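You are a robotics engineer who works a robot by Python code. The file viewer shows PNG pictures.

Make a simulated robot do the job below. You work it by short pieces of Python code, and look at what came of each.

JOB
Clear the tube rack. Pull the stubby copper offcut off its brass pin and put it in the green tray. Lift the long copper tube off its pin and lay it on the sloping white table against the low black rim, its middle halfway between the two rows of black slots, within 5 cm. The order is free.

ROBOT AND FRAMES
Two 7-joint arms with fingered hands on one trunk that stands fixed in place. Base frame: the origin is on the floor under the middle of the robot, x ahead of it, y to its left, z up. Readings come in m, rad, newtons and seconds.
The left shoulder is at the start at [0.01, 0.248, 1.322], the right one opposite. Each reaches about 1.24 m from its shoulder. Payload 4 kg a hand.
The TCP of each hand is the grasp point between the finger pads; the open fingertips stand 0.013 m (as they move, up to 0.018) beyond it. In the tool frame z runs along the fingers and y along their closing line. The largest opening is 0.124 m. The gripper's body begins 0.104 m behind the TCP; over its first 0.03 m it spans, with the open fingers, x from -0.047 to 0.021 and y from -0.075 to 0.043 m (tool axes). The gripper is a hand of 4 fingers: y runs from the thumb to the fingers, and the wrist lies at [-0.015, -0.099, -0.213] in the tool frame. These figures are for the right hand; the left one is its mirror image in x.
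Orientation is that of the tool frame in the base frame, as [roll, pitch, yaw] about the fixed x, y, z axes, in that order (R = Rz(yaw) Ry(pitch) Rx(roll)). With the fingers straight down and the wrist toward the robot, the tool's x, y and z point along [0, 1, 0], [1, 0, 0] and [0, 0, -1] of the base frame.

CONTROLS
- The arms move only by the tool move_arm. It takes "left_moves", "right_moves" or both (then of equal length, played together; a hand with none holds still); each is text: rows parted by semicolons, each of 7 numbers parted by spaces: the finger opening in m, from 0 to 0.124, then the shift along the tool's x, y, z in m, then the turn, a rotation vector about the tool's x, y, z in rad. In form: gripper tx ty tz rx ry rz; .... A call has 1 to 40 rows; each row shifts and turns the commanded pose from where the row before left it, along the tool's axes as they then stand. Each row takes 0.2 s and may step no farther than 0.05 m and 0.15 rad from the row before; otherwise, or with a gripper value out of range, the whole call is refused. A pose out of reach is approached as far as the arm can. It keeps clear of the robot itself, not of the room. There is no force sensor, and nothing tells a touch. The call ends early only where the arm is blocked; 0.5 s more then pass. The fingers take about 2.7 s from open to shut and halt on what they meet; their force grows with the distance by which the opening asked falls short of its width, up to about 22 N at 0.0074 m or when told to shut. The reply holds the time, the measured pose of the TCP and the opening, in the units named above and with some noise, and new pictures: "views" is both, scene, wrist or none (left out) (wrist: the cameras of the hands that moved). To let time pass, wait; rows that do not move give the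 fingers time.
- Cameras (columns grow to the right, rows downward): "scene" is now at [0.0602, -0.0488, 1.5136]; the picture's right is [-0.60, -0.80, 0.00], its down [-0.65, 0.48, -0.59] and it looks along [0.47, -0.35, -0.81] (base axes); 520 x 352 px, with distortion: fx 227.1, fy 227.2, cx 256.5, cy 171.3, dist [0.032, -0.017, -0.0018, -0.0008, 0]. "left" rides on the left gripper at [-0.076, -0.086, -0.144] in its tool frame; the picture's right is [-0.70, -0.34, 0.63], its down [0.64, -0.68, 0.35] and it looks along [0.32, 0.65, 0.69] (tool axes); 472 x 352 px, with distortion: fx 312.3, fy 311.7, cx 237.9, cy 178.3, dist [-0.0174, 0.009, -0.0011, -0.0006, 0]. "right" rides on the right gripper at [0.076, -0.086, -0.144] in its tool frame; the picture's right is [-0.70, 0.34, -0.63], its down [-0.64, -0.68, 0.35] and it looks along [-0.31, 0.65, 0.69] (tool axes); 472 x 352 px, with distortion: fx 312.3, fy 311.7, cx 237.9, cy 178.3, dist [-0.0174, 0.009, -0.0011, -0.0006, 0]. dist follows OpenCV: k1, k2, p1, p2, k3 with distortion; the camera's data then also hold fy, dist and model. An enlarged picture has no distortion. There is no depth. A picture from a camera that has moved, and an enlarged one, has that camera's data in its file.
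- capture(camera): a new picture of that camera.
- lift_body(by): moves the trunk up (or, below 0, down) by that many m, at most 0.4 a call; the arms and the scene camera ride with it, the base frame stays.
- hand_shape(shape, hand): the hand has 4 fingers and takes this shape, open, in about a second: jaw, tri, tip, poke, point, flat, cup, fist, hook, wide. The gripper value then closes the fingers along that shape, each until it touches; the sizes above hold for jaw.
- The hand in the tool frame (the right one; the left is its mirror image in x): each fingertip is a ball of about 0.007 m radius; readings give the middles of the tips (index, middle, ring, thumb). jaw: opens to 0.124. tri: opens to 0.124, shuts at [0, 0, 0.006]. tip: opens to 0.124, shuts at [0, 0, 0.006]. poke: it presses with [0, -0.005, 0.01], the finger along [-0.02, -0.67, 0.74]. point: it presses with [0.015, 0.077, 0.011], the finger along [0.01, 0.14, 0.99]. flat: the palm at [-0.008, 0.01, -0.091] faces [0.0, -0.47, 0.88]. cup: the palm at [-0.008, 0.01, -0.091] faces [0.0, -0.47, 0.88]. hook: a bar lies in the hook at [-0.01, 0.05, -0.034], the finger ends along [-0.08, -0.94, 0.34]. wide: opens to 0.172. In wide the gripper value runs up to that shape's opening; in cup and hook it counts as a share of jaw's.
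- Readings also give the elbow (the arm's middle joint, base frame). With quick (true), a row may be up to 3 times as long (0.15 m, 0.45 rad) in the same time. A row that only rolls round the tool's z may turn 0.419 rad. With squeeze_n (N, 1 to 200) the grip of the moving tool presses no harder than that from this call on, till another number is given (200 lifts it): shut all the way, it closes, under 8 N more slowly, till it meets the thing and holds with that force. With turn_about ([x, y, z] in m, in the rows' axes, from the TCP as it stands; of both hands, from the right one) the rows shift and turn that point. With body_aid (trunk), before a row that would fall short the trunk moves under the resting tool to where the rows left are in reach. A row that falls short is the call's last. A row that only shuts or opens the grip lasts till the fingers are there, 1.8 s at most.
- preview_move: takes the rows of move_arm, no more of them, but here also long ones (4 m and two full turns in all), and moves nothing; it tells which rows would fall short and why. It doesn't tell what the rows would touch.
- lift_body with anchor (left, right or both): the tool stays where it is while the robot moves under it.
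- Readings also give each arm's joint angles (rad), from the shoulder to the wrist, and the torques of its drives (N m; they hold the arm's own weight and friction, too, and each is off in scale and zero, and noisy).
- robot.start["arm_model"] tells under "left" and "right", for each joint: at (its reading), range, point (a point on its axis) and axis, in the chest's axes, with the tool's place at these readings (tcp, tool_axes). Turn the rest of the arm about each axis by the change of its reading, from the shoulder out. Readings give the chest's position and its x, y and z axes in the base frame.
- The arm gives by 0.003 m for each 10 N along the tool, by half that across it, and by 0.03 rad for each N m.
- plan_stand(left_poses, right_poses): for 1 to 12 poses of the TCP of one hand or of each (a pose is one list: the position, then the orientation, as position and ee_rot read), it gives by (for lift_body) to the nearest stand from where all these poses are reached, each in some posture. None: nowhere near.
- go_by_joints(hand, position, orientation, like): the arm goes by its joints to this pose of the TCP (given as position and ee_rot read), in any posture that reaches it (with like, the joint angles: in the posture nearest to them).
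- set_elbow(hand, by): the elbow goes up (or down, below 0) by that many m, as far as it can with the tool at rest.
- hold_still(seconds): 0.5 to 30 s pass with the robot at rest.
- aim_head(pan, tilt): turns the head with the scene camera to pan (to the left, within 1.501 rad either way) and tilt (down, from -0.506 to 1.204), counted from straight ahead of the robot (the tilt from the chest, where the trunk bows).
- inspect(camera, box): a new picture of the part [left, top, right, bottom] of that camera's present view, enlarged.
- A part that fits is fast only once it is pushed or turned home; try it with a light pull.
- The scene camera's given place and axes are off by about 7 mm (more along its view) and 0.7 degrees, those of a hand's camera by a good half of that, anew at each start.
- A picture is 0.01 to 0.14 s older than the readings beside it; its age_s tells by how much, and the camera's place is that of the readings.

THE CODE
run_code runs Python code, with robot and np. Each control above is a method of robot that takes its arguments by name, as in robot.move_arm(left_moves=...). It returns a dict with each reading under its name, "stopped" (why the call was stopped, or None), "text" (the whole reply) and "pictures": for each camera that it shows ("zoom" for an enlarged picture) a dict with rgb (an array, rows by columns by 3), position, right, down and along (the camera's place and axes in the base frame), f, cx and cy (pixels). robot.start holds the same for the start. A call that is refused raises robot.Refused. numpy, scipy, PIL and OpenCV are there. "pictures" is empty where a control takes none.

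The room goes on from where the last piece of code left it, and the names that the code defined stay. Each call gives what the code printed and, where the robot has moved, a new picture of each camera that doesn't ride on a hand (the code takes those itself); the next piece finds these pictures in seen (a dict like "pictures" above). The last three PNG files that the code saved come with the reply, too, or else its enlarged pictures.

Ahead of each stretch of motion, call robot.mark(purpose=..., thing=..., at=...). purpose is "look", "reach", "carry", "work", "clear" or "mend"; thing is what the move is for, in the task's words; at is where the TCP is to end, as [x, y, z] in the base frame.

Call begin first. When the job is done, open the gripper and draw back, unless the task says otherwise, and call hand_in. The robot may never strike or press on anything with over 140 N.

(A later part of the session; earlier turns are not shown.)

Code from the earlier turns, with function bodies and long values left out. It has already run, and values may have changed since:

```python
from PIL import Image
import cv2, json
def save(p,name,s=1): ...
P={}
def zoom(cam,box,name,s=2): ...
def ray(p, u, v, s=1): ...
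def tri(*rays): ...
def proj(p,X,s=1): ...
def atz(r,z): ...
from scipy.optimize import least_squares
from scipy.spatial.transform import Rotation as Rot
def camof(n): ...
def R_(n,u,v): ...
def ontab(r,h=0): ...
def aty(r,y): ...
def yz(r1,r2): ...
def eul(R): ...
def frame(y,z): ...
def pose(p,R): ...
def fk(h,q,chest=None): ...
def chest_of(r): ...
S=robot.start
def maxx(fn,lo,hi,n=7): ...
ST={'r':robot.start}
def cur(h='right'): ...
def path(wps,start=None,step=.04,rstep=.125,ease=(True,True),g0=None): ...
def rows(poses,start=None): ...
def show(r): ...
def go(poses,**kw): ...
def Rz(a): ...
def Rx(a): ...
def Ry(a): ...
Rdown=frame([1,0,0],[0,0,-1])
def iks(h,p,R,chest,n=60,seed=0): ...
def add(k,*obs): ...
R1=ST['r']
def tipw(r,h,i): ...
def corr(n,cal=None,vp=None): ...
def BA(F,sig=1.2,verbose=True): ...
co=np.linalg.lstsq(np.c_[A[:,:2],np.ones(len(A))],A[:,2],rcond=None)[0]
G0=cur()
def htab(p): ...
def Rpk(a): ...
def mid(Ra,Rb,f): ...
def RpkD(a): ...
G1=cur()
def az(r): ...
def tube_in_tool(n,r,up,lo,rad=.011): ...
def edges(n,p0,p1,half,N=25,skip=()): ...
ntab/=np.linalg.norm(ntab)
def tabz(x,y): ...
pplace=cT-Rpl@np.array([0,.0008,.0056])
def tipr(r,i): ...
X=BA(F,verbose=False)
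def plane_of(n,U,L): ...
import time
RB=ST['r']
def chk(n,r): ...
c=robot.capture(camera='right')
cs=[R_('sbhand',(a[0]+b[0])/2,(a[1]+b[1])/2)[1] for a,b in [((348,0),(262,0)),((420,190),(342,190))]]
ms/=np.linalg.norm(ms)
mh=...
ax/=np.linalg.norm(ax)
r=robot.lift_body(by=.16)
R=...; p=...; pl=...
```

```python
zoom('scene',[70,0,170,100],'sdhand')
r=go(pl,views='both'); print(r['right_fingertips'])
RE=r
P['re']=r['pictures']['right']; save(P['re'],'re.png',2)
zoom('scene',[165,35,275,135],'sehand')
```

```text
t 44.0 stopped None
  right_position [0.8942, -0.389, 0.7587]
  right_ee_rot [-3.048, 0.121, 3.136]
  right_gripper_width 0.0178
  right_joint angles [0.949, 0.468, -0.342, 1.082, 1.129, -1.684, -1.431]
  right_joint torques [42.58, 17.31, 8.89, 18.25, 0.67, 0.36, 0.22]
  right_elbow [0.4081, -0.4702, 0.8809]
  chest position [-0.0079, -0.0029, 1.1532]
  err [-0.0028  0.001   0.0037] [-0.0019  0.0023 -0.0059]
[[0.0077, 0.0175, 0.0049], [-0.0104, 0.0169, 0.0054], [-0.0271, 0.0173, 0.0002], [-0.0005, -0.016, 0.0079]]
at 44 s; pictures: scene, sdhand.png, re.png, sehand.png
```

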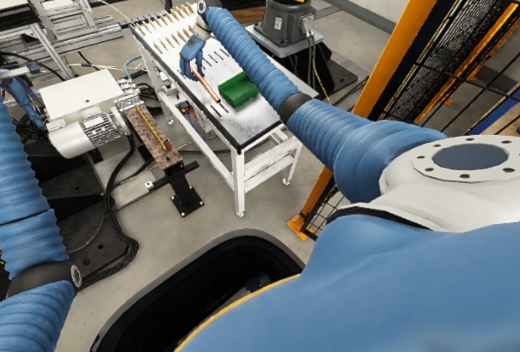

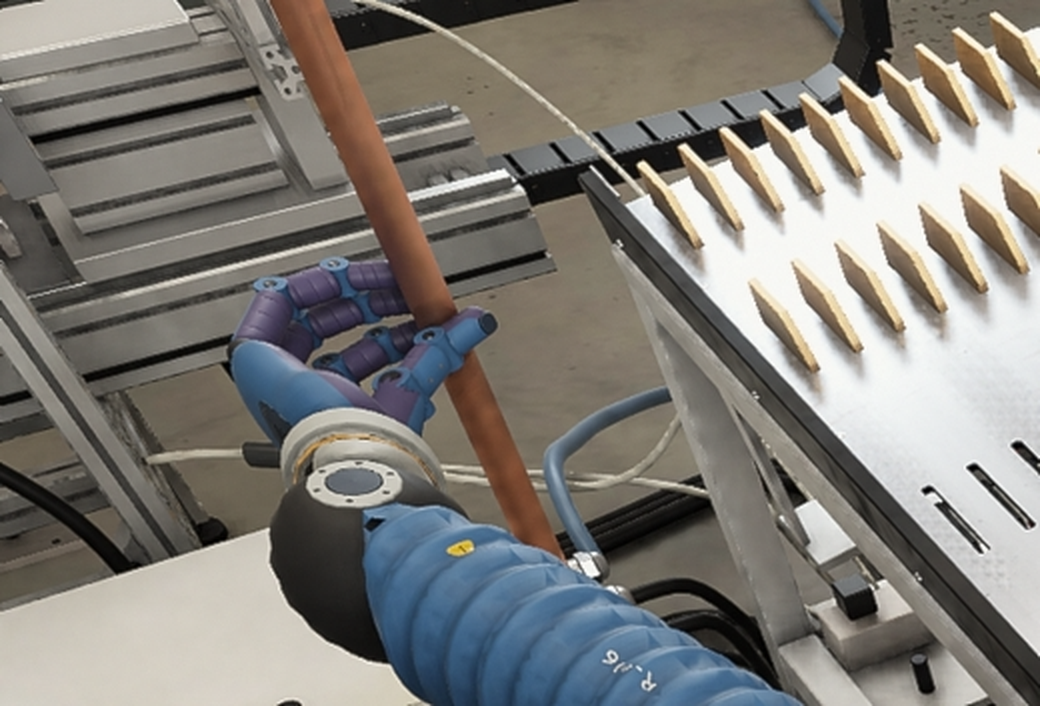

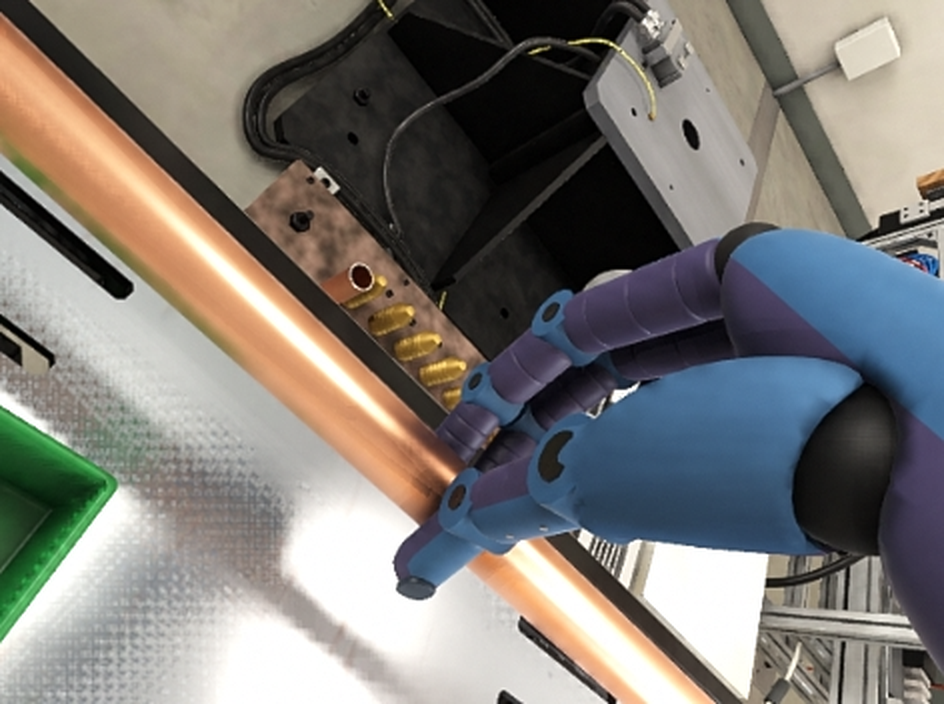

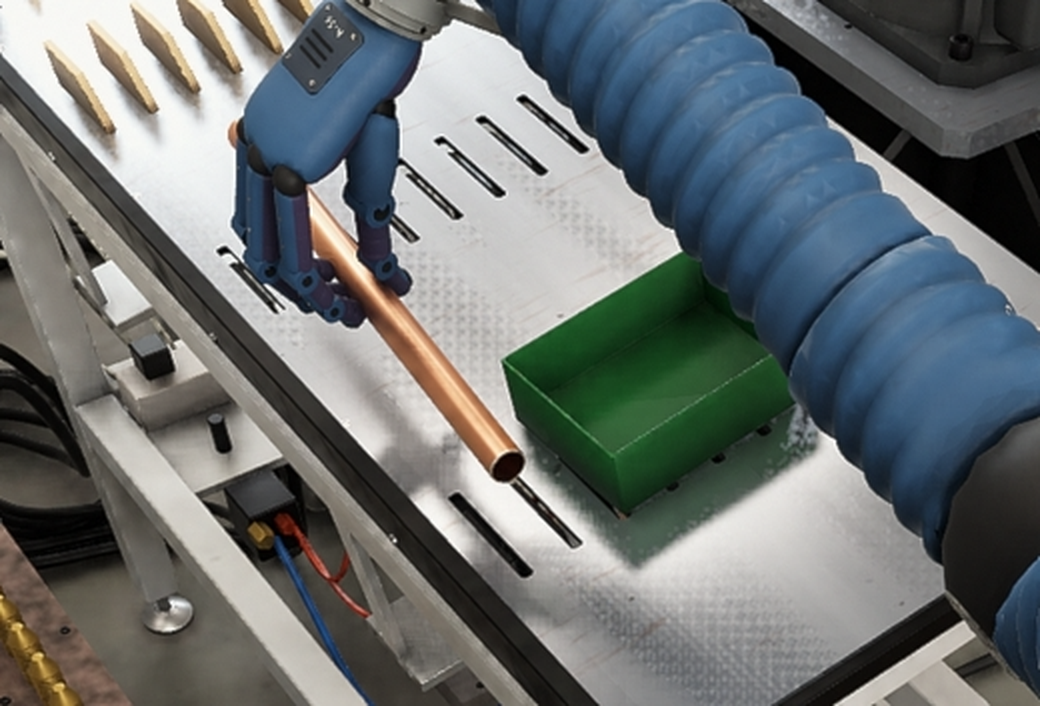

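```python
def plane_of(n,U,L):
    def nrm(pts):
        D=np.array([R_(n,u,v)[1] for u,v in pts]); return np.linalg.svd(D)[2][-1]
    a,b=nrm(U),nrm(L); b=b*np.sign(a@b); m=a+b; return corr(n)['position'],m/np.linalg.norm(m),np.arccos(a@b)/2
def dbg(n,pts,name='dbg.png'):
    im=cv2.resize(P[n]['rgb'],None,fx=2,fy=2,interpolation=cv2.INTER_CUBIC)
    for q in pts: cv2.circle(im,tuple(int(round(a)) for a in q),2,(0,0,255),-1)
    Image.fromarray(im).save(name)
U,L=edges('sehand',(402,330),(490,445),34,14); 
o1,m1,h1=plane_of('sehand',np.r_[U,[(311,191)]],np.r_[L,[(229,133)]]); dbg('sehand',np.r_[U,L])
UU,LL=[(0,12),(150,155),(300,303),(437,434),(548,541),(713,703)],[(0,152),(150,283),(300,416),(422,524),(470,567),(622,703)]
o2,m2,h2=plane_of('re',UU,LL); dbg('re',UU+LL,'dbg2.png')
def line(o1,m1,o2,m2,x):
    yz=np.linalg.solve(np.array([m1[1:],m2[1:]]),np.array([m1@o1-m1[0]*x,m2@o2-m2[0]*x])); return np.r_[x,yz]
p,R=cur()
for x in (.73,.894,1.06): q=line(o1,m1,o2,m2,x); print(q,'tool',R.T@(q-p))
o,d=R_('sehand',507,466); e=o+d*(m2@(o2-o))/(m2@d); print('near end',e,R.T@(e-p))
for u,v in [(459,496),(525,573),(576,544),(224,249)]: print('slot',ontab(R_('sehand',u,v)))
print('slot re',ontab(R_('re',123,290)),'rim top outer',ontab(R_('re',150,117),.021),ontab(R_('re',700,660),.021))
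print('tray FL',tri(R_('sehand',503,361),R_('re',117,484)))
print('off',atz(R_('re',361,277),.5))
```

```text
[ 0.73   -0.3785  0.7446] tool [ 0.1648  0.009  -0.0067]
[ 0.894  -0.3874  0.7574] tool [0.0004 0.0017 0.0011]
[ 1.06   -0.3964  0.7705] tool [-0.166  -0.0057  0.0089]
near end [ 0.7328 -0.3785  0.7447] [ 0.1619  0.009  -0.0064]
slot [ 0.7917 -0.3753  0.6843]
slot [ 0.7155 -0.3726  0.6838]
slot [ 0.7148 -0.4069  0.6882]
slot [ 1.0876 -0.3736  0.6844]
slot re [ 0.7925 -0.3728  0.684 ] rim top outer [ 0.7604 -0.3287  0.6993] [ 1.1311 -0.3294  0.6998]
tray FL (array([ 0.8223, -0.4301,  0.7357]), [0.000542960349042965, 0.000542960349043117])
off [ 0.8962 -0.1668  0.5   ]
at 44 s; pictures: dbg.png, dbg2.png
```

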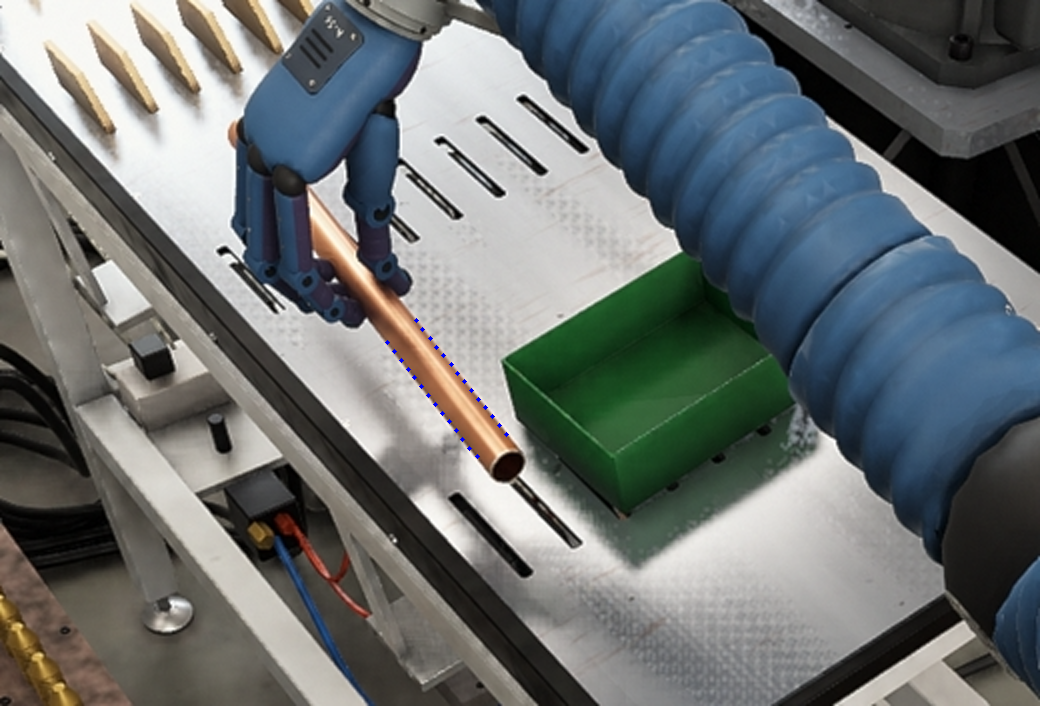

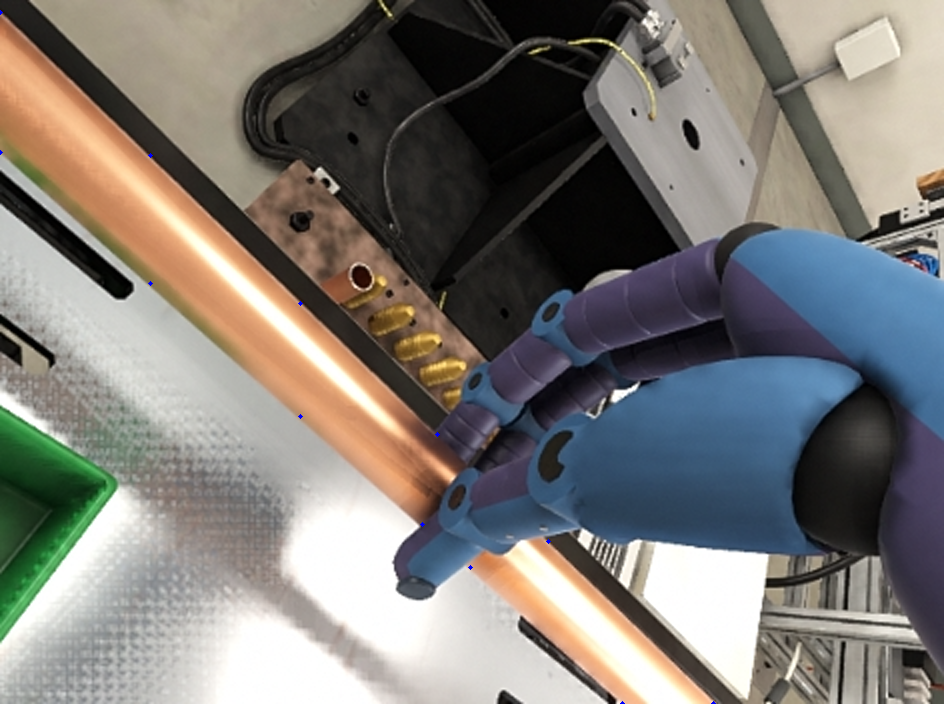

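```python
a_t=np.array([1,.0444,-.047]);a_t/=np.linalg.norm(a_t); c_t=np.array([-.003,.0016,.0012])
z_t=np.array([0,0,1.])-a_t*a_t[2];z_t/=np.linalg.norm(z_t)
Bt=np.c_[a_t,np.cross(z_t,a_t),z_t]
Bw=frame([0,1,co[1]],-ntab)
Rpl=Bw@Bt.T
cT=np.array([.902,-.3865,tabz(.902,-.3865)-.0005])+ntab*.016
pplace=cT-Rpl@c_t; print(pplace)
robot.mark(purpose='carry',thing='long copper tube',at=list(pplace))
pl=path([(pplace+[0,0,.02],Rpl,0),(pplace,Rpl,0)],step=.016,rstep=.04)
r=go(pl,views='both'); print(r['right_fingertips'])
P['rf']=r['pictures']['right']; save(P['rf'],'rf.png',2)
zoom('scene',[170,50,250,130],'sfhand')
```

```text
[ 0.899  -0.3861  0.7025]
t 45.7 stopped None
  right_position [0.9001, -0.3886, 0.7045]
  right_ee_rot [-3.018, 0.044, -3.092]
  right_gripper_width 0.0184
  right_joint angles [0.986, 0.428, -0.396, 0.916, 1.103, -1.684, -1.529]
  right_joint torques [40.75, 11.05, 6.32, 17.54, 0.97, 0.18, 0.14]
  right_elbow [0.4233, -0.4478, 0.8887]
  chest position [-0.0083, -0.0028, 1.1533]
  err [ 0.0011 -0.0025  0.002 ] [ 0.0051 -0.0017 -0.0003]
[[0.0077, 0.0175, 0.0049], [-0.0085, 0.0164, 0.005], [-0.0265, 0.0158, 0.0], [-0.0012, -0.0165, 0.0078]]
at 46 s; pictures: scene, rf.png, sfhand.png
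```

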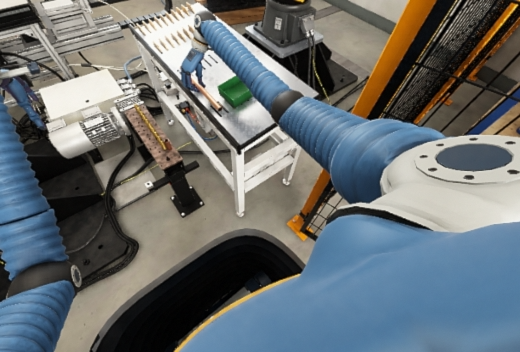

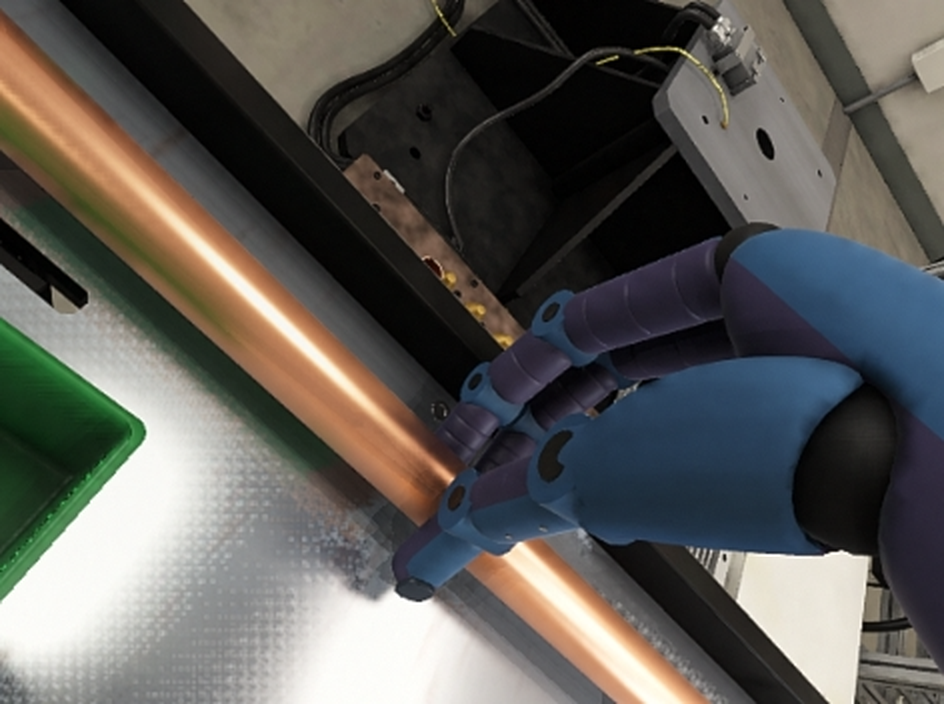

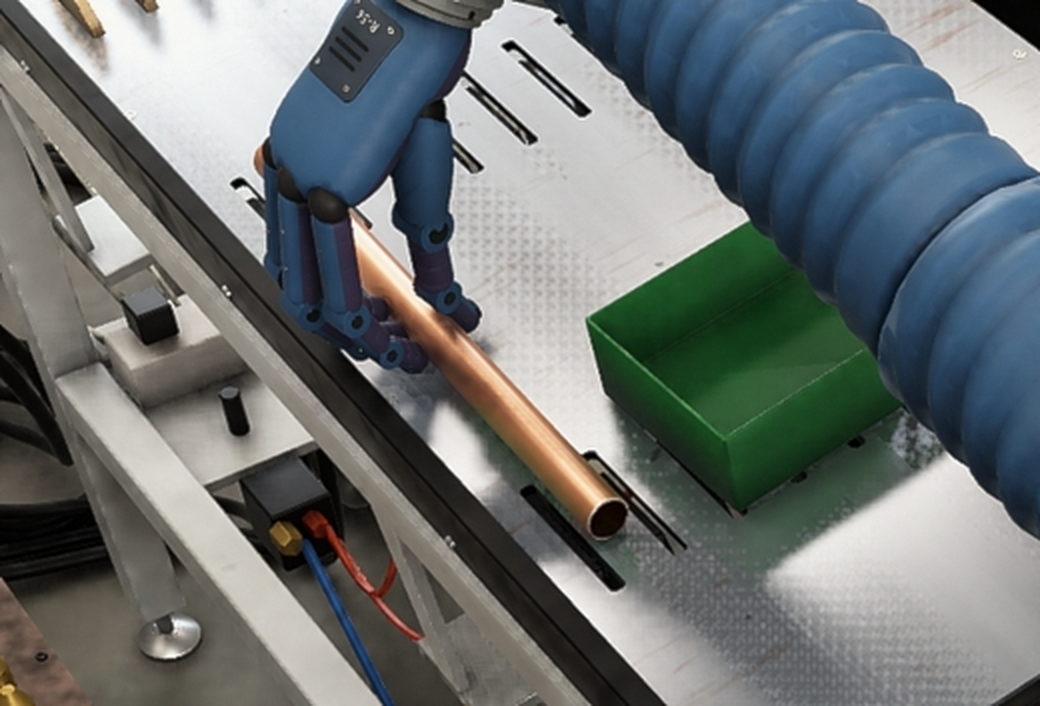

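```python
p,R=cur()
q=p+[0,.001,-.0015]
robot.mark(purpose='clear',thing='long copper tube',at=list(q+[0,0,.045]))
pl=[(q,R,0.0),(q,R,.031)]+[(q+[0,dy,dz],R,.031) for dy,dz in [(0,.003),(.001,.007),(.002,.012),(.003,.02),(.003,.032),(.003,.045)]]
r=go(pl,views='both')
P['rg']=r['pictures']['right']; save(P['rg'],'rg.png',2)
zoom('scene',[170,50,250,130],'sghand')
```

```text
t 48.6 stopped None
  right_position [0.9012, -0.3834, 0.7484]
  right_ee_rot [-3.016, 0.042, -3.091]
  right_gripper_width 0.0311
  right_joint angles [1.007, 0.435, -0.389, 0.972, 1.11, -1.738, -1.477]
  right_joint torques [42.94, 14.42, 7.47, 17.73, 0.6, 0.11, 0.19]
  right_elbow [0.4316, -0.4542, 0.8967]
  chest position [-0.0081, -0.0026, 1.1532]
  err [0.0011 0.0012 0.0004] [-0.0021  0.0019  0.0009]
at 49 s; pictures: scene, rg.png, sghand.png
```

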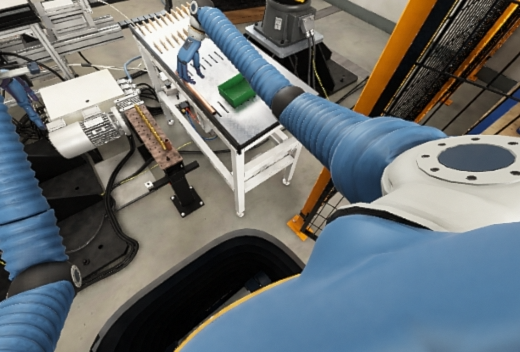

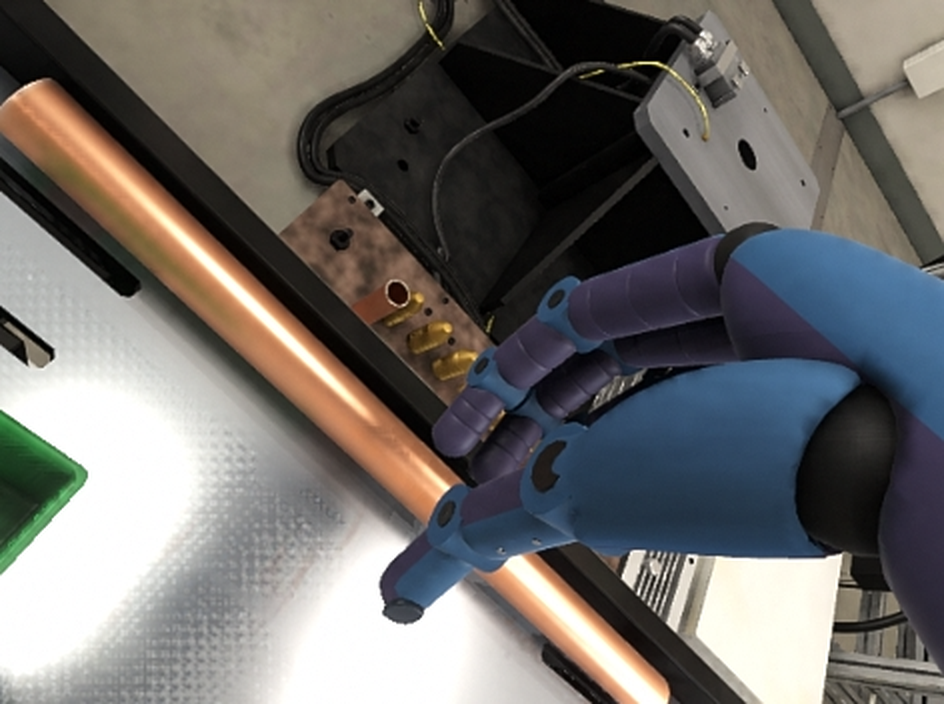

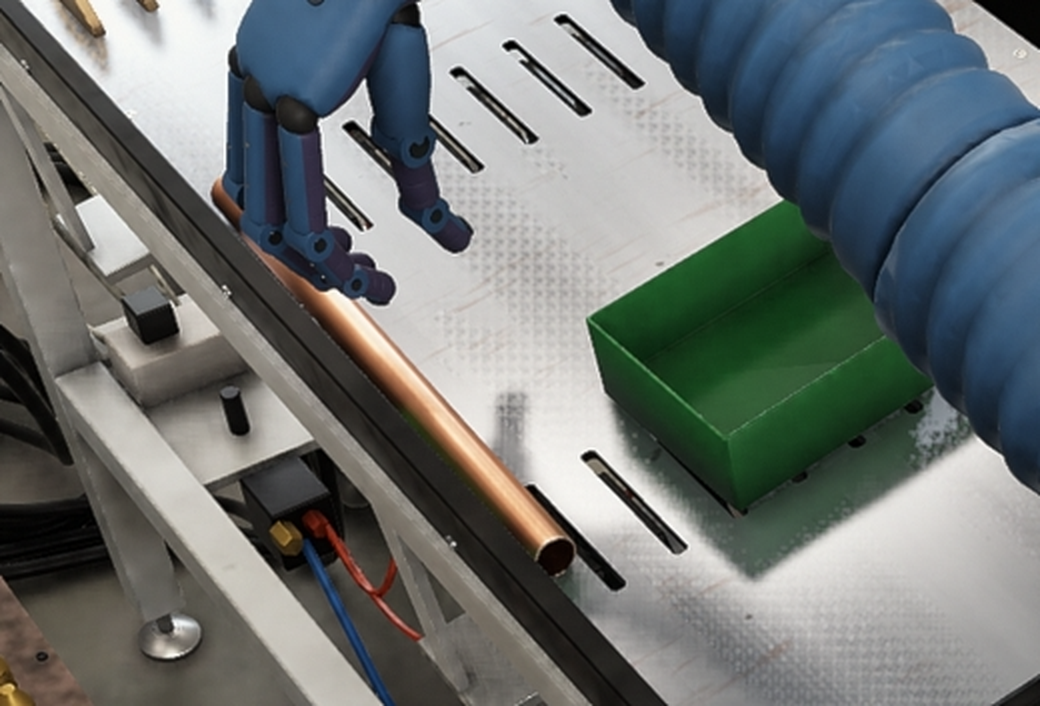

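```python
print('near end',tri(R_('sghand',555,555),R_('rg',24,102)),ontab(R_('sghand',555,555),.011),ontab(R_('rg',24,102),.011))
print('far end',ontab(R_('sghand',226,192),.011),ontab(R_('rg',652,697),.011))
zoom('right',[0,0,100,90],'rgA')
zoom('right',[270,280,380,352],'rgB')
zoom('scene',[205,100,235,128],'sgA')
```

```text
near end (array([ 0.7373, -0.3557,  0.6936]), [0.0004084244628624236, 0.0004084244628625012]) [ 0.7385 -0.3558  0.6927] [ 0.7367 -0.3556  0.6927]
far end [ 1.0682 -0.3582  0.6934] [ 1.0673 -0.3597  0.6936]
at 49 s; pictures: rgA.png, rgB.png, sgA.png
```

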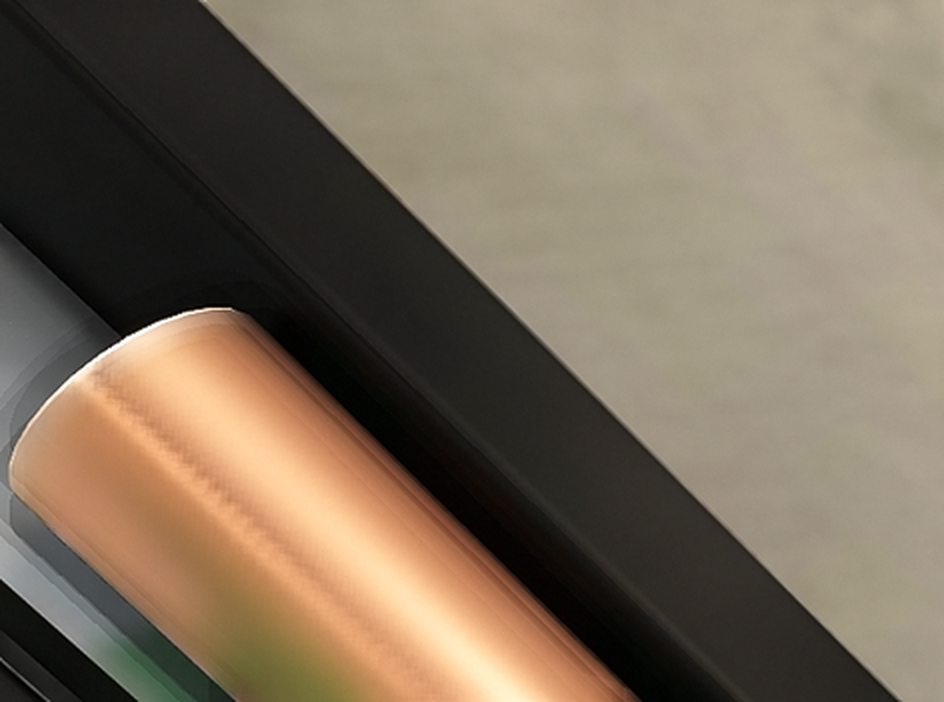

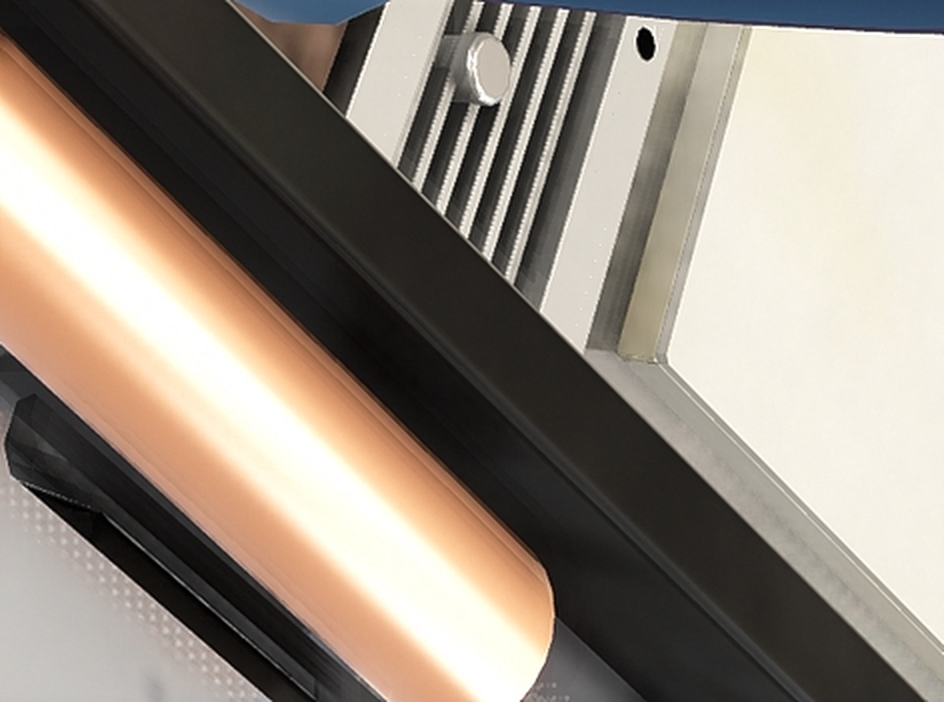

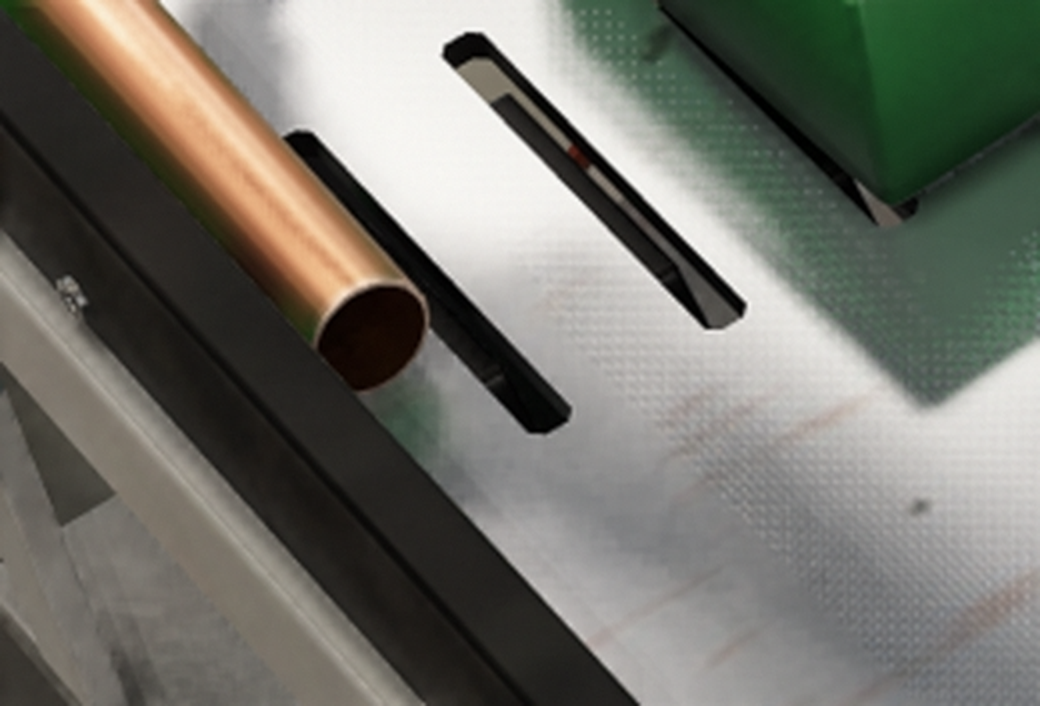

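```python
def gap(n,foot,up,lo,top):
    f=ontab(R_(n,*foot)); 
    cs=[]
    for uv,s in ((up,1),(lo,-1)):
        o,d=R_(n,*uv); d2=d[1:]/np.linalg.norm(d[1:]); nn=np.array([-d2[1],d2[0]]); nn*=np.sign(nn[0])
        cs.append((nn,nn@o[1:]))
    n_=cs[0][0]+cs[1][0]; c_=cs[0][1]+cs[1][1]
    yz=np.linalg.solve(np.array([n_,ntab[1:]]),[c_,ntab[2]*(co[2]+co[0]*f[0])+.011])
    o,d=R_(n,*top); t=np.linalg.solve(np.c_[d[1:],-ntab[1:]],(f-o)[1:])
    print(n,'foot',f,'centre',yz,'dia',abs(cs[0][0]@yz-cs[0][1])*2,'gap',(f[1:]-yz)@np.array([ntab[2],-ntab[1]])-.011,'rim h',t[1])
gap('rgA',(100,319),(300,366),(100,578),(400,372))
gap('rgB',(600,660),(500,520),(380,690),(650,545))
```

```text
rgA foot [ 0.7262 -0.3465  0.6805] centre [-0.356   0.6928] dia 0.021902925250349637 gap -4.636674196077488e-05 rim h 0.023046125559414404
rgB foot [ 1.1046 -0.3464  0.6809] centre [-0.3607  0.6939] dia 0.021334037877582927 gap 0.004802230401401576 rim h 0.022998848463488736
at 49 s; pictures: none, as the robot has not moved
```

```python
zoom('scene',[270,0,520,270],'sgfence')
def jac(q,ch):
    p,R,_=fk('right',q,ch); J=np.zeros((6,7))
    for i in range(7):
        d=np.array(q,float);d[i]+=1e-5; a,B,_=fk('right',d,ch); J[:3,i]=(a-p)/1e-5; J[3:,i]=Rot.from_matrix(B@R.T).as_rotvec()/1e-5
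    return p,R,J
def sim(r,poses,W=np.ones(7)):
    ch=chest_of(r); q=np.array(r['right_joint angles']); off=np.array(r['right_position'])-fk('right',q,ch)[0]; out=[]
    for pp,RR,g in poses:
        for k in range(8):
            p,R,J=jac(q,ch); e=np.r_[pp-off-p,Rot.from_matrix(RR@R.T).as_rotvec()]
            Jw=J/W; q=q+(Jw.T@np.linalg.solve(Jw@Jw.T+1e-6*np.eye(6),e))/W*(.4 if k<6 else 1)
        out.append((q.copy(),fk('right',q,ch)[2]))
    return out
def pR(r): return np.array(r['right_position']),Rot.from_euler('xyz',r['right_ee_rot']).as_matrix()
o=sim(S,path([(*pR(R1),0)],start=pR(S))); print('pinv',o[-1][0].round(2),o[-1][1][3],'real',R1['right_joint angles'],R1['right_elbow'])
rd={'right_position':[1.1276,-0.1469,0.8391],'right_ee_rot':[1.374,1.564,0.544],'right_joint angles':[0.963,-0.035,-0.459,0.82,-1.107,-0.548,-0.154],'chest position':RE['chest position'],'chest axes':RE['chest axes']}
o=sim(rd,path([(*pR(RE),0)],start=pR(rd))); print('pinv',o[-1][0].round(2),o[-1][1][3],'real',RE['right_joint angles'],RE['right_elbow'])
p,R=cur()
pg1,Rg1=G1
pre1=pg1-Rg1[:,2]*.055
pl=path([(np.array([.86,-.42,.805]),mid(R,Rg1,.4),.08),(pre1+[.004,.004,.012],Rg1,.124),(pre1,Rg1,.124)],g0=.031,rstep=.14)
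for (q,pts),ps in zip(sim(ST['r'],pl),pl): print(ps[0],round(ps[2],3),q.round(2),pts[3])
print(robot.preview_move(right_moves=rows(pl))['text'])
```

```text
pinv [ 0.39  0.18  0.12  1.58  0.24 -1.35 -0.17] [ 0.2352 -0.3469  0.8624] real [0.38, 0.241, 0.068, 1.58, 0.288, -1.326, -0.12] [0.2327, -0.3733, 0.8628]
pinv [ 0.95  0.48 -0.36  1.09  1.15 -1.68 -1.43] [ 0.4079 -0.4774  0.8813] real [0.949, 0.468, -0.342, 1.082, 1.129, -1.684, -1.431] [0.4081, -0.4702, 0.8809]
[ 0.8976 -0.3867  0.7565] 0.036 [ 0.99  0.45 -0.37  1.02  1.11 -1.73 -1.41] [ 0.4241 -0.4611  0.8921]
[ 0.891  -0.3927  0.7706] 0.045 [ 0.96  0.47 -0.34  1.1   1.09 -1.7  -1.29] [ 0.412  -0.4716  0.8829]
[ 0.8822 -0.4006  0.7866] 0.055 [ 0.92  0.49 -0.31  1.19  1.06 -1.67 -1.15] [ 0.3974 -0.4832  0.8724]
[ 0.8728 -0.4089  0.7986] 0.066 [ 0.88  0.51 -0.27  1.27  1.02 -1.64 -1.01] [ 0.3828 -0.4932  0.8621]
[ 0.8629 -0.4175  0.8047] 0.077 [ 0.84  0.53 -0.24  1.35  0.98 -1.6  -0.88] [ 0.3672 -0.5018  0.851 ]
[ 0.8522 -0.4265  0.805 ] 0.085 [ 0.79  0.54 -0.22  1.42  0.92 -1.57 -0.75] [ 0.3504 -0.5088  0.8387]
[ 0.8406 -0.436   0.8048] 0.091 [ 0.75  0.55 -0.19  1.49  0.85 -1.54 -0.62] [ 0.3336 -0.5149  0.827 ]
[ 0.8282 -0.4458  0.8045] 0.098 [ 0.7   0.56 -0.16  1.55  0.78 -1.52 -0.49] [ 0.3171 -0.5197  0.816 ]
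[ 0.8153 -0.4559  0.8039] 0.104 [ 0.66  0.57 -0.14  1.61  0.7  -1.51 -0.37] [ 0.3013 -0.5232  0.8056]
[ 0.8023 -0.4664  0.8029] 0.111 [ 0.62  0.57 -0.11  1.66  0.62 -1.51 -0.25] [ 0.2865 -0.5251  0.7958]
[ 0.7894 -0.4772  0.8015] 0.117 [ 0.58  0.57 -0.09  1.71  0.54 -1.52 -0.13] [ 0.2731 -0.5253  0.7866]
[ 0.7801 -0.4855  0.8001] 0.122 [ 0.56  0.56 -0.07  1.74  0.47 -1.53 -0.04] [ 0.264  -0.5245  0.78  ]
[ 0.7743 -0.4909  0.7954] 0.124 [ 0.54  0.56 -0.06  1.75  0.44 -1.53 -0.01] [ 0.2569 -0.5246  0.7756]
[ 0.7721 -0.4931  0.7874] 0.124 [ 0.52  0.56 -0.06  1.75  0.44 -1.51 -0.01] [ 0.2516 -0.525   0.7728]
every row is in reach
right fingertips at the last pose, as now bent (base frame): [[0.793, -0.483, 0.779], [0.795, -0.5, 0.782], [0.796, -0.516, 0.79], [0.748, -0.495, 0.779]]
at 49 s; pictures: scene, sgfence.png
```

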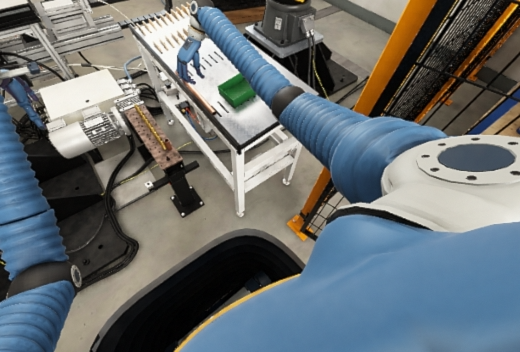

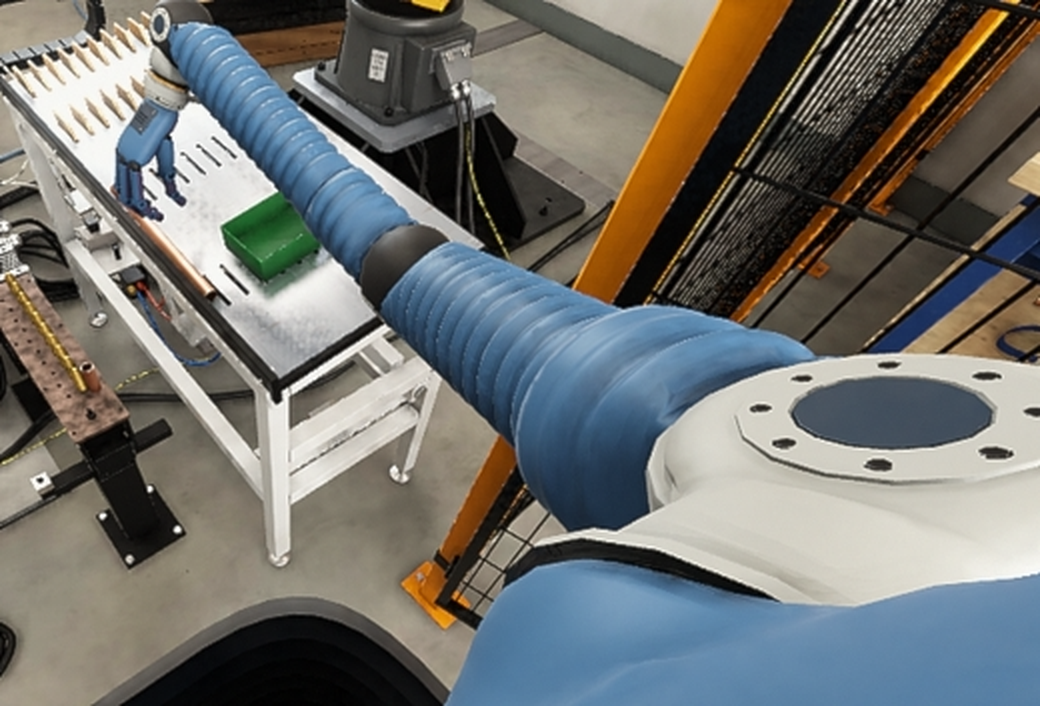

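```python
print('door wire',tri(R_('s0fence',677,238),R_('sgfence',735,170)))
print('door foot',tri(R_('s0fence',443,652),R_('sgfence',437,601)),'plate',tri(R_('s0fence',411,635),R_('sgfence',402,583)))
print('door low bar',atz(R_('sgfence',480,627),.06),atz(R_('sgfence',437,601),.06))
def selfmo(r,dz):
    ch=chest_of(r); q=np.array(r['right_joint angles']); p0,R0,pts0=fk('right',q,ch)
    def f(x):
        a,B,pts=fk('right',x,ch); return np.r_[a-p0,Rot.from_matrix(B@R0.T).as_rotvec(),pts[3][2]-pts0[3][2]-dz]
    s=least_squares(f,q); r2=dict(r); r2['right_joint angles']=list(s.x); print(dz,s.cost,s.x.round(2),fk('right',s.x,ch)[2][3]); return r2
pg0,Rg0=G0
for dz in (-.015,-.022,-.03):
    r2=selfmo(ST['r'],dz)
    full=pl+path([(pg1,Rg1,0)],start=(pre1,Rg1))
    o=sim(r2,full); print('  at tray',o[-1][0].round(2),o[-1][1][3],o[-1][1][5])
    full+=path([(pg0+[0,0,.03],Rg0,0),(pg0,Rg0,0)],start=(pg1,Rg1)); o=sim(r2,full); print('  tray back',o[-1][0].round(2),o[-1][1][3])
    Ro=Rz(-48)@Rdown
    full+=path([(pg0+[0,0,.06],Rg0,0),(np.array([.88,-.2,.76]),Ro,0),(np.array([.898,-.167,.6]),Ro,0),(np.array([.898,-.167,.49]),Ro,0)],start=(pg0,Rg0)); o=sim(r2,full); print('  offcut',o[-1][0].round(2),o[-1][1][3],o[-1][1][5])
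```

```text
door wire (array([ 0.492 , -1.4042,  0.6977]), [0.030204251766222812, 0.030204251766222927])
door foot (array([ 0.2571, -0.5594,  0.0574]), [0.0017239359875387314, 0.0017239359875386728]) plate (array([ 0.3405, -0.5353,  0.0284]), [0.001717154824284723, 0.0017171548242847238])
door low bar [ 0.1603 -0.5942  0.06  ] [ 0.2585 -0.5585  0.06  ]
-0.015 1.1976509379407861e-27 [ 0.98  0.37 -0.24  0.97  0.96 -1.8  -1.52] [ 0.4339 -0.4271  0.8821]
  at tray [ 0.47  0.39  0.11  1.71  0.3  -1.48 -0.2 ] [ 0.247  -0.4481  0.7249] [ 0.6687 -0.4851  0.9539]
  tray back [ 0.5   0.25  0.08  1.72  0.31 -1.52 -0.09] [ 0.2689 -0.3821  0.7113]
  offcut [ 0.66 -0.1  -0.17  0.98 -0.56 -1.26  1.12] [ 0.3441 -0.1924  0.7439] [ 0.8156 -0.1017  0.7105]
-0.022 6.721677500792581e-20 [ 0.97  0.32 -0.15  0.97  0.87 -1.84 -1.55] [ 0.4368 -0.4088  0.8751]
  at tray [ 0.49  0.29  0.19  1.71  0.22 -1.51 -0.3 ] [ 0.2596 -0.4044  0.7136] [ 0.6687 -0.4851  0.9539]
  tray back [ 0.51  0.16  0.17  1.72  0.23 -1.55 -0.19] [ 0.2781 -0.3364  0.7051]
  offcut [ 0.66 -0.15 -0.06  0.98 -0.65 -1.23  1.07] [ 0.3401 -0.1682  0.7449] [ 0.8156 -0.1017  0.7105]
-0.03 2.2572060658336453e-22 [ 0.97  0.24  0.01  0.97  0.69 -1.9  -1.61] [ 0.4432 -0.3747  0.8671]
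  at tray [ 0.53  0.13  0.34  1.71  0.09 -1.54 -0.47] [ 0.2851 -0.3302  0.708 ] [ 0.6687 -0.4851  0.9539]
  tray back [ 0.55 -0.    0.32  1.72  0.09 -1.58 -0.36] [ 0.2977 -0.2598  0.7082]
  offcut [ 0.66 -0.24  0.13  0.98 -0.8  -1.16  0.99] [ 0.3368 -0.1274  0.7525] [ 0.8156 -0.1017  0.7105]
at 49 s; pictures: none, as the robot has not moved
```

```python
robot.mark(purpose='reach',thing='green tray',at=list(pg1))
r=robot.set_elbow(hand='right',by=-.022); show(r)
p,R=cur()
pl=path([(np.array([.86,-.42,.805]),mid(R,Rg1,.4),.08),(pre1+[.004,.004,.012],Rg1,.124),(pre1,Rg1,.124)],g0=.031,rstep=.13)
o=sim(ST['r'],pl); ymin=min(a[1][3][1] for a in o); print('elbow min y',ymin)
if ymin>-.46:
    r=go(pl,views='both')
    P['rh']=r['pictures']['right']; save(P['rh'],'rh.png',2)
    zoom('scene',[190,50,275,130],'shhand')
```

```text
t 49.6 stopped None
  right_position [0.9012, -0.3832, 0.7481]
  right_ee_rot [-3.016, 0.042, -3.091]
  right_gripper_width 0.031
  right_joint angles [0.976, 0.333, -0.168, 0.97, 0.892, -1.833, -1.541]
  right_joint torques [43.08, 13.99, 4.73, 19.85, 0.56, 0.15, 0.28]
  right_elbow [0.435, -0.4096, 0.8778]
  chest position [-0.008, -0.0024, 1.1535]
elbow min y -0.4324962525815607
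t 53.2 stopped None
  right_position [0.7716, -0.4912, 0.7858]
  right_ee_rot [-3.136, 0.178, 1.639]
  right_gripper_width 0.1161
  right_joint angles [0.534, 0.319, 0.161, 1.754, 0.241, -1.59, -0.257]
  right_joint torques [30.02, 22.32, 3.41, 18.47, 0.16, 1.08, 0.21]
  right_elbow [0.2778, -0.4188, 0.7282]
  chest position [-0.0101, -0.0017, 1.1517]
  err [-0.0005  0.0019 -0.0016] [-0.0028 -0.0031  0.0015]
at 53 s; pictures: scene, rh.png, shhand.png
```

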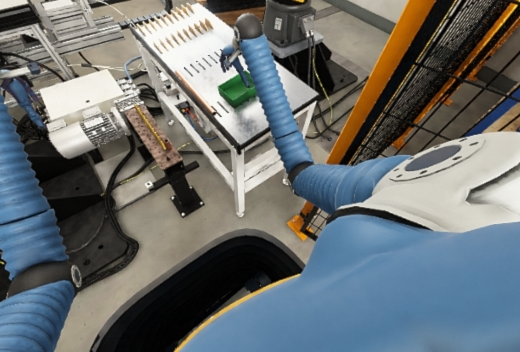

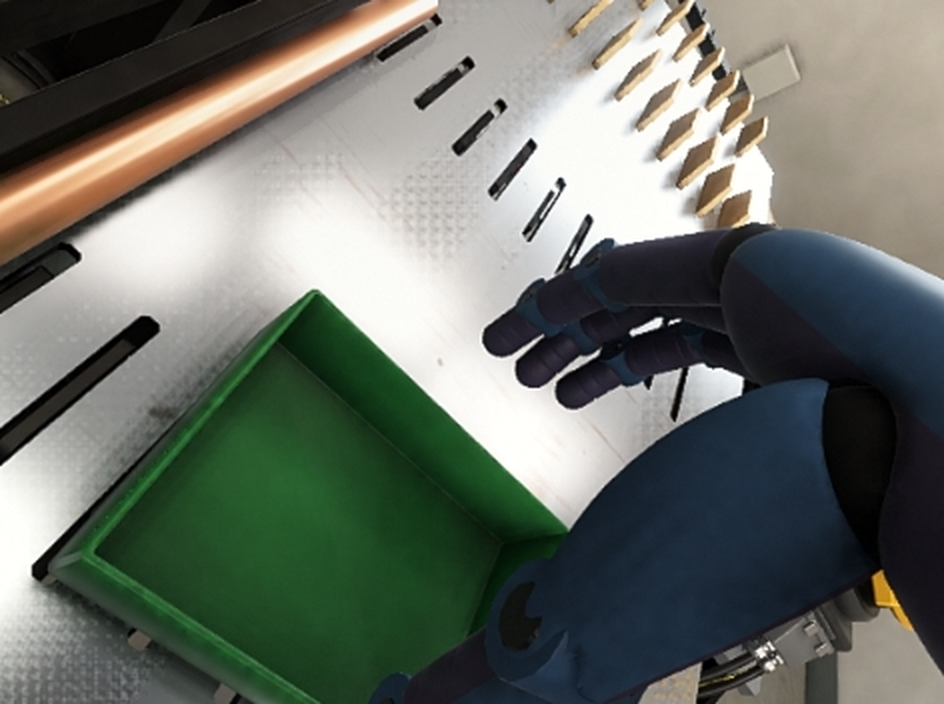

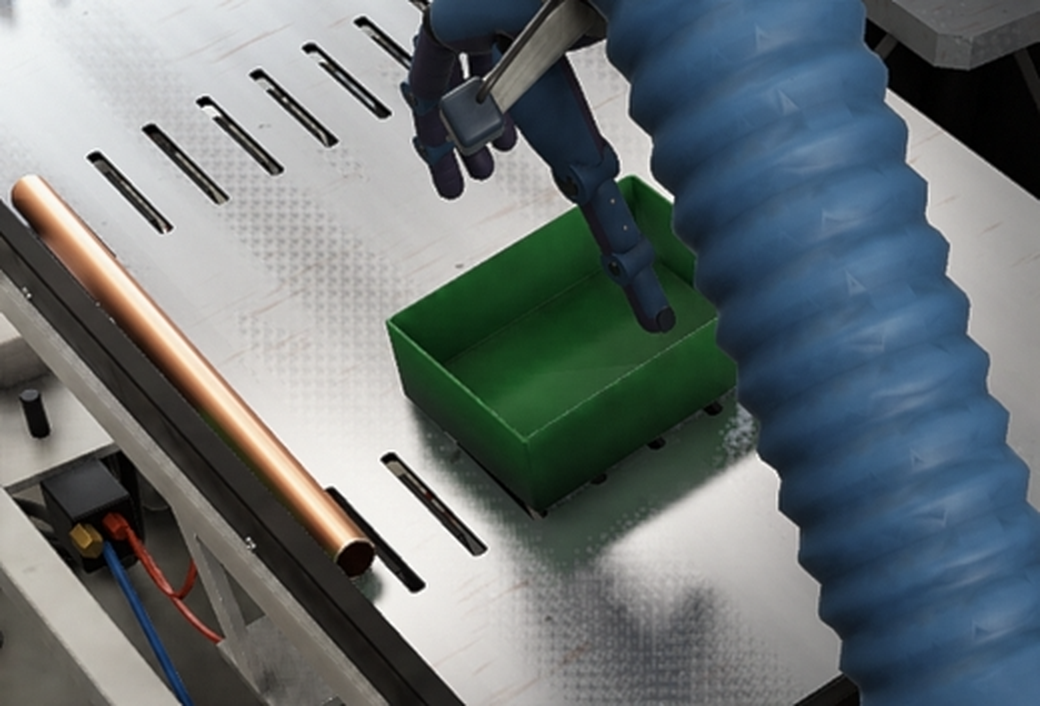

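```python
FL=tri(R_('rh',315,292),R_('shhand',388,321)); NL=tri(R_('rh',91,555),R_('shhand',526,441)); print(FL,NL)
p,R=cur(); print('in tool',R.T@(FL[0]-p),R.T@(NL[0]-p))
print('first grasp',Rg0.T@(X['trayFL']-pg0),Rg0.T@(X['trayNL']-pg0))
yc=(R.T@((FL[0]+NL[0])/2-p))[1]; print('centre offset',yc)
if abs(yc)<.005:
    tgt=p+R@np.array([0,yc*.7,0]); tgt=tgt+R[:,2]*((pg1-p)@R[:,2]); print(tgt,pg1)
    pl=path([(tgt,Rg1,.124)],step=.02); pl+=[(tgt,Rg1,0.0)]
    r=go(pl,squeeze_n=12,views='both'); print(r['right_fingertips'])
    P['ri']=r['pictures']['right']; save(P['ri'],'ri.png',2)
```

```text
(array([ 0.8234, -0.4313,  0.7351]), [0.00015988505561346782, 0.00015988505561334554]) (array([ 0.7178, -0.4376,  0.7339]), [5.290935478287188e-05, 5.2909354782905824e-05])
in tool [0.0643 0.056  0.0396] [ 0.0654 -0.0498  0.0412]
first grasp [ 0.0667  0.0548 -0.0161] [ 0.0683 -0.0518 -0.0163]
centre offset 0.003088965224925028
[ 0.7741 -0.5006  0.7328] [ 0.7723 -0.5027  0.7332]
t 56.4 stopped None
  right_position [0.7732, -0.5016, 0.7328]
  right_ee_rot [-3.131, 0.174, 1.639]
  right_gripper_width 0.1095
  right_joint angles [0.483, 0.318, 0.168, 1.7, 0.246, -1.497, -0.271]
  right_joint torques [28.14, 22.82, 2.88, 17.6, -0.03, 0.99, 0.23]
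  right_elbow [0.2562, -0.4175, 0.7142]
  chest position [-0.0104, -0.0016, 1.1517]
  err [-0.0009 -0.001  -0.    ] [0.0009 0.002  0.0007]
[[0.0086, 0.0598, 0.0052], [-0.0085, 0.0601, 0.0046], [-0.0263, 0.0588, -0.0001], [0.0003, -0.0668, 0.0021]]
at 56 s; pictures: scene, ri.png
```

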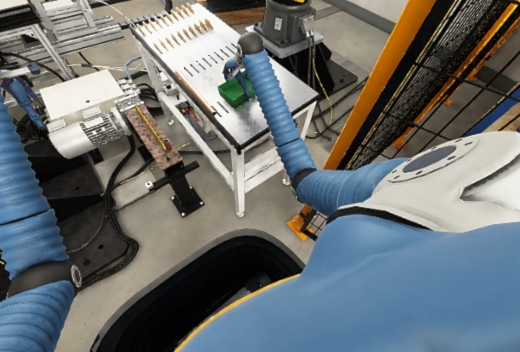

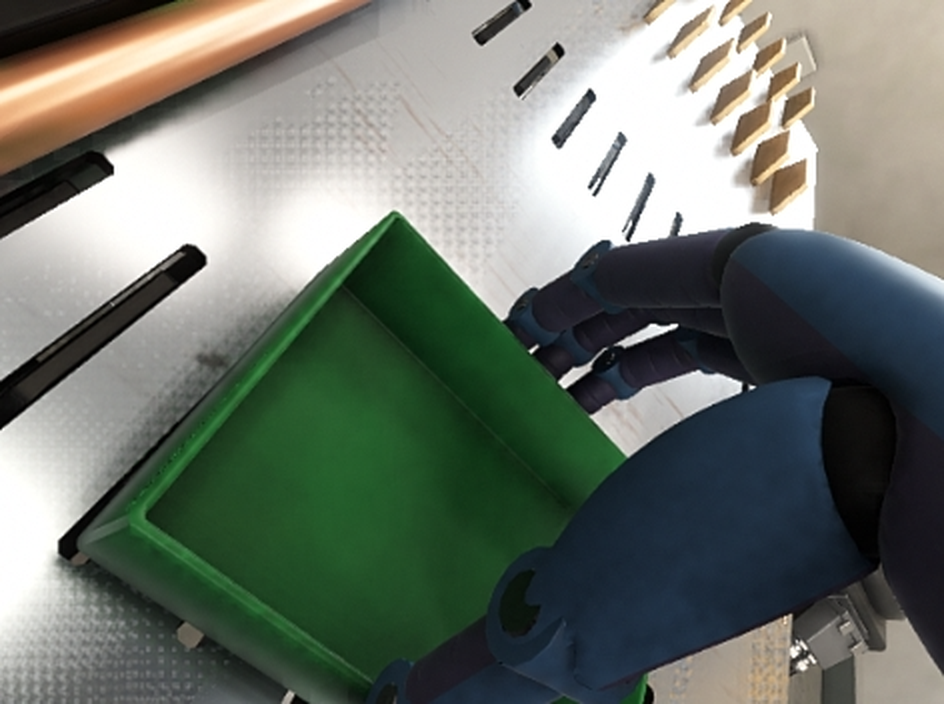

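```python
pback=pg0+[0,-.001,.0015]
robot.mark(purpose='carry',thing='green tray (back to its place)',at=list(pback))
p,R=cur()
pl=path([(p+[0,.003,.022],mid(R,Rg0,.15),0),(np.array([.782,-.445,.768]),mid(R,Rg0,.8),0),(pback+[0,-.003,.02],Rg0,0),(pback+[0,0,.004],Rg0,0)],step=.025)
r=go(pl,views='both')
P['rj']=r['pictures']['right']; save(P['rj'],'rj.png',2)
zoom('scene',[185,65,255,130],'sjhand')
print(pg0)
```

```text
t 58.7 stopped None
  right_position [0.7904, -0.3895, 0.7374]
  right_ee_rot [3.137, -0.006, 1.637]
  right_gripper_width 0.11
  right_joint angles [0.513, 0.23, 0.106, 1.717, 0.29, -1.531, -0.122]
  right_joint torques [31.37, 15.12, 2.93, 19.61, 0.23, 1.3, 0.19]
  right_elbow [0.2747, -0.3684, 0.7092]
  chest position [-0.0101, -0.0013, 1.1516]
  err [0.0014 0.0005 0.0005] [0.002  0.0001 0.002 ]
[ 0.789  -0.389   0.7314]
at 59 s; pictures: scene, rj.png, sjhand.png
```

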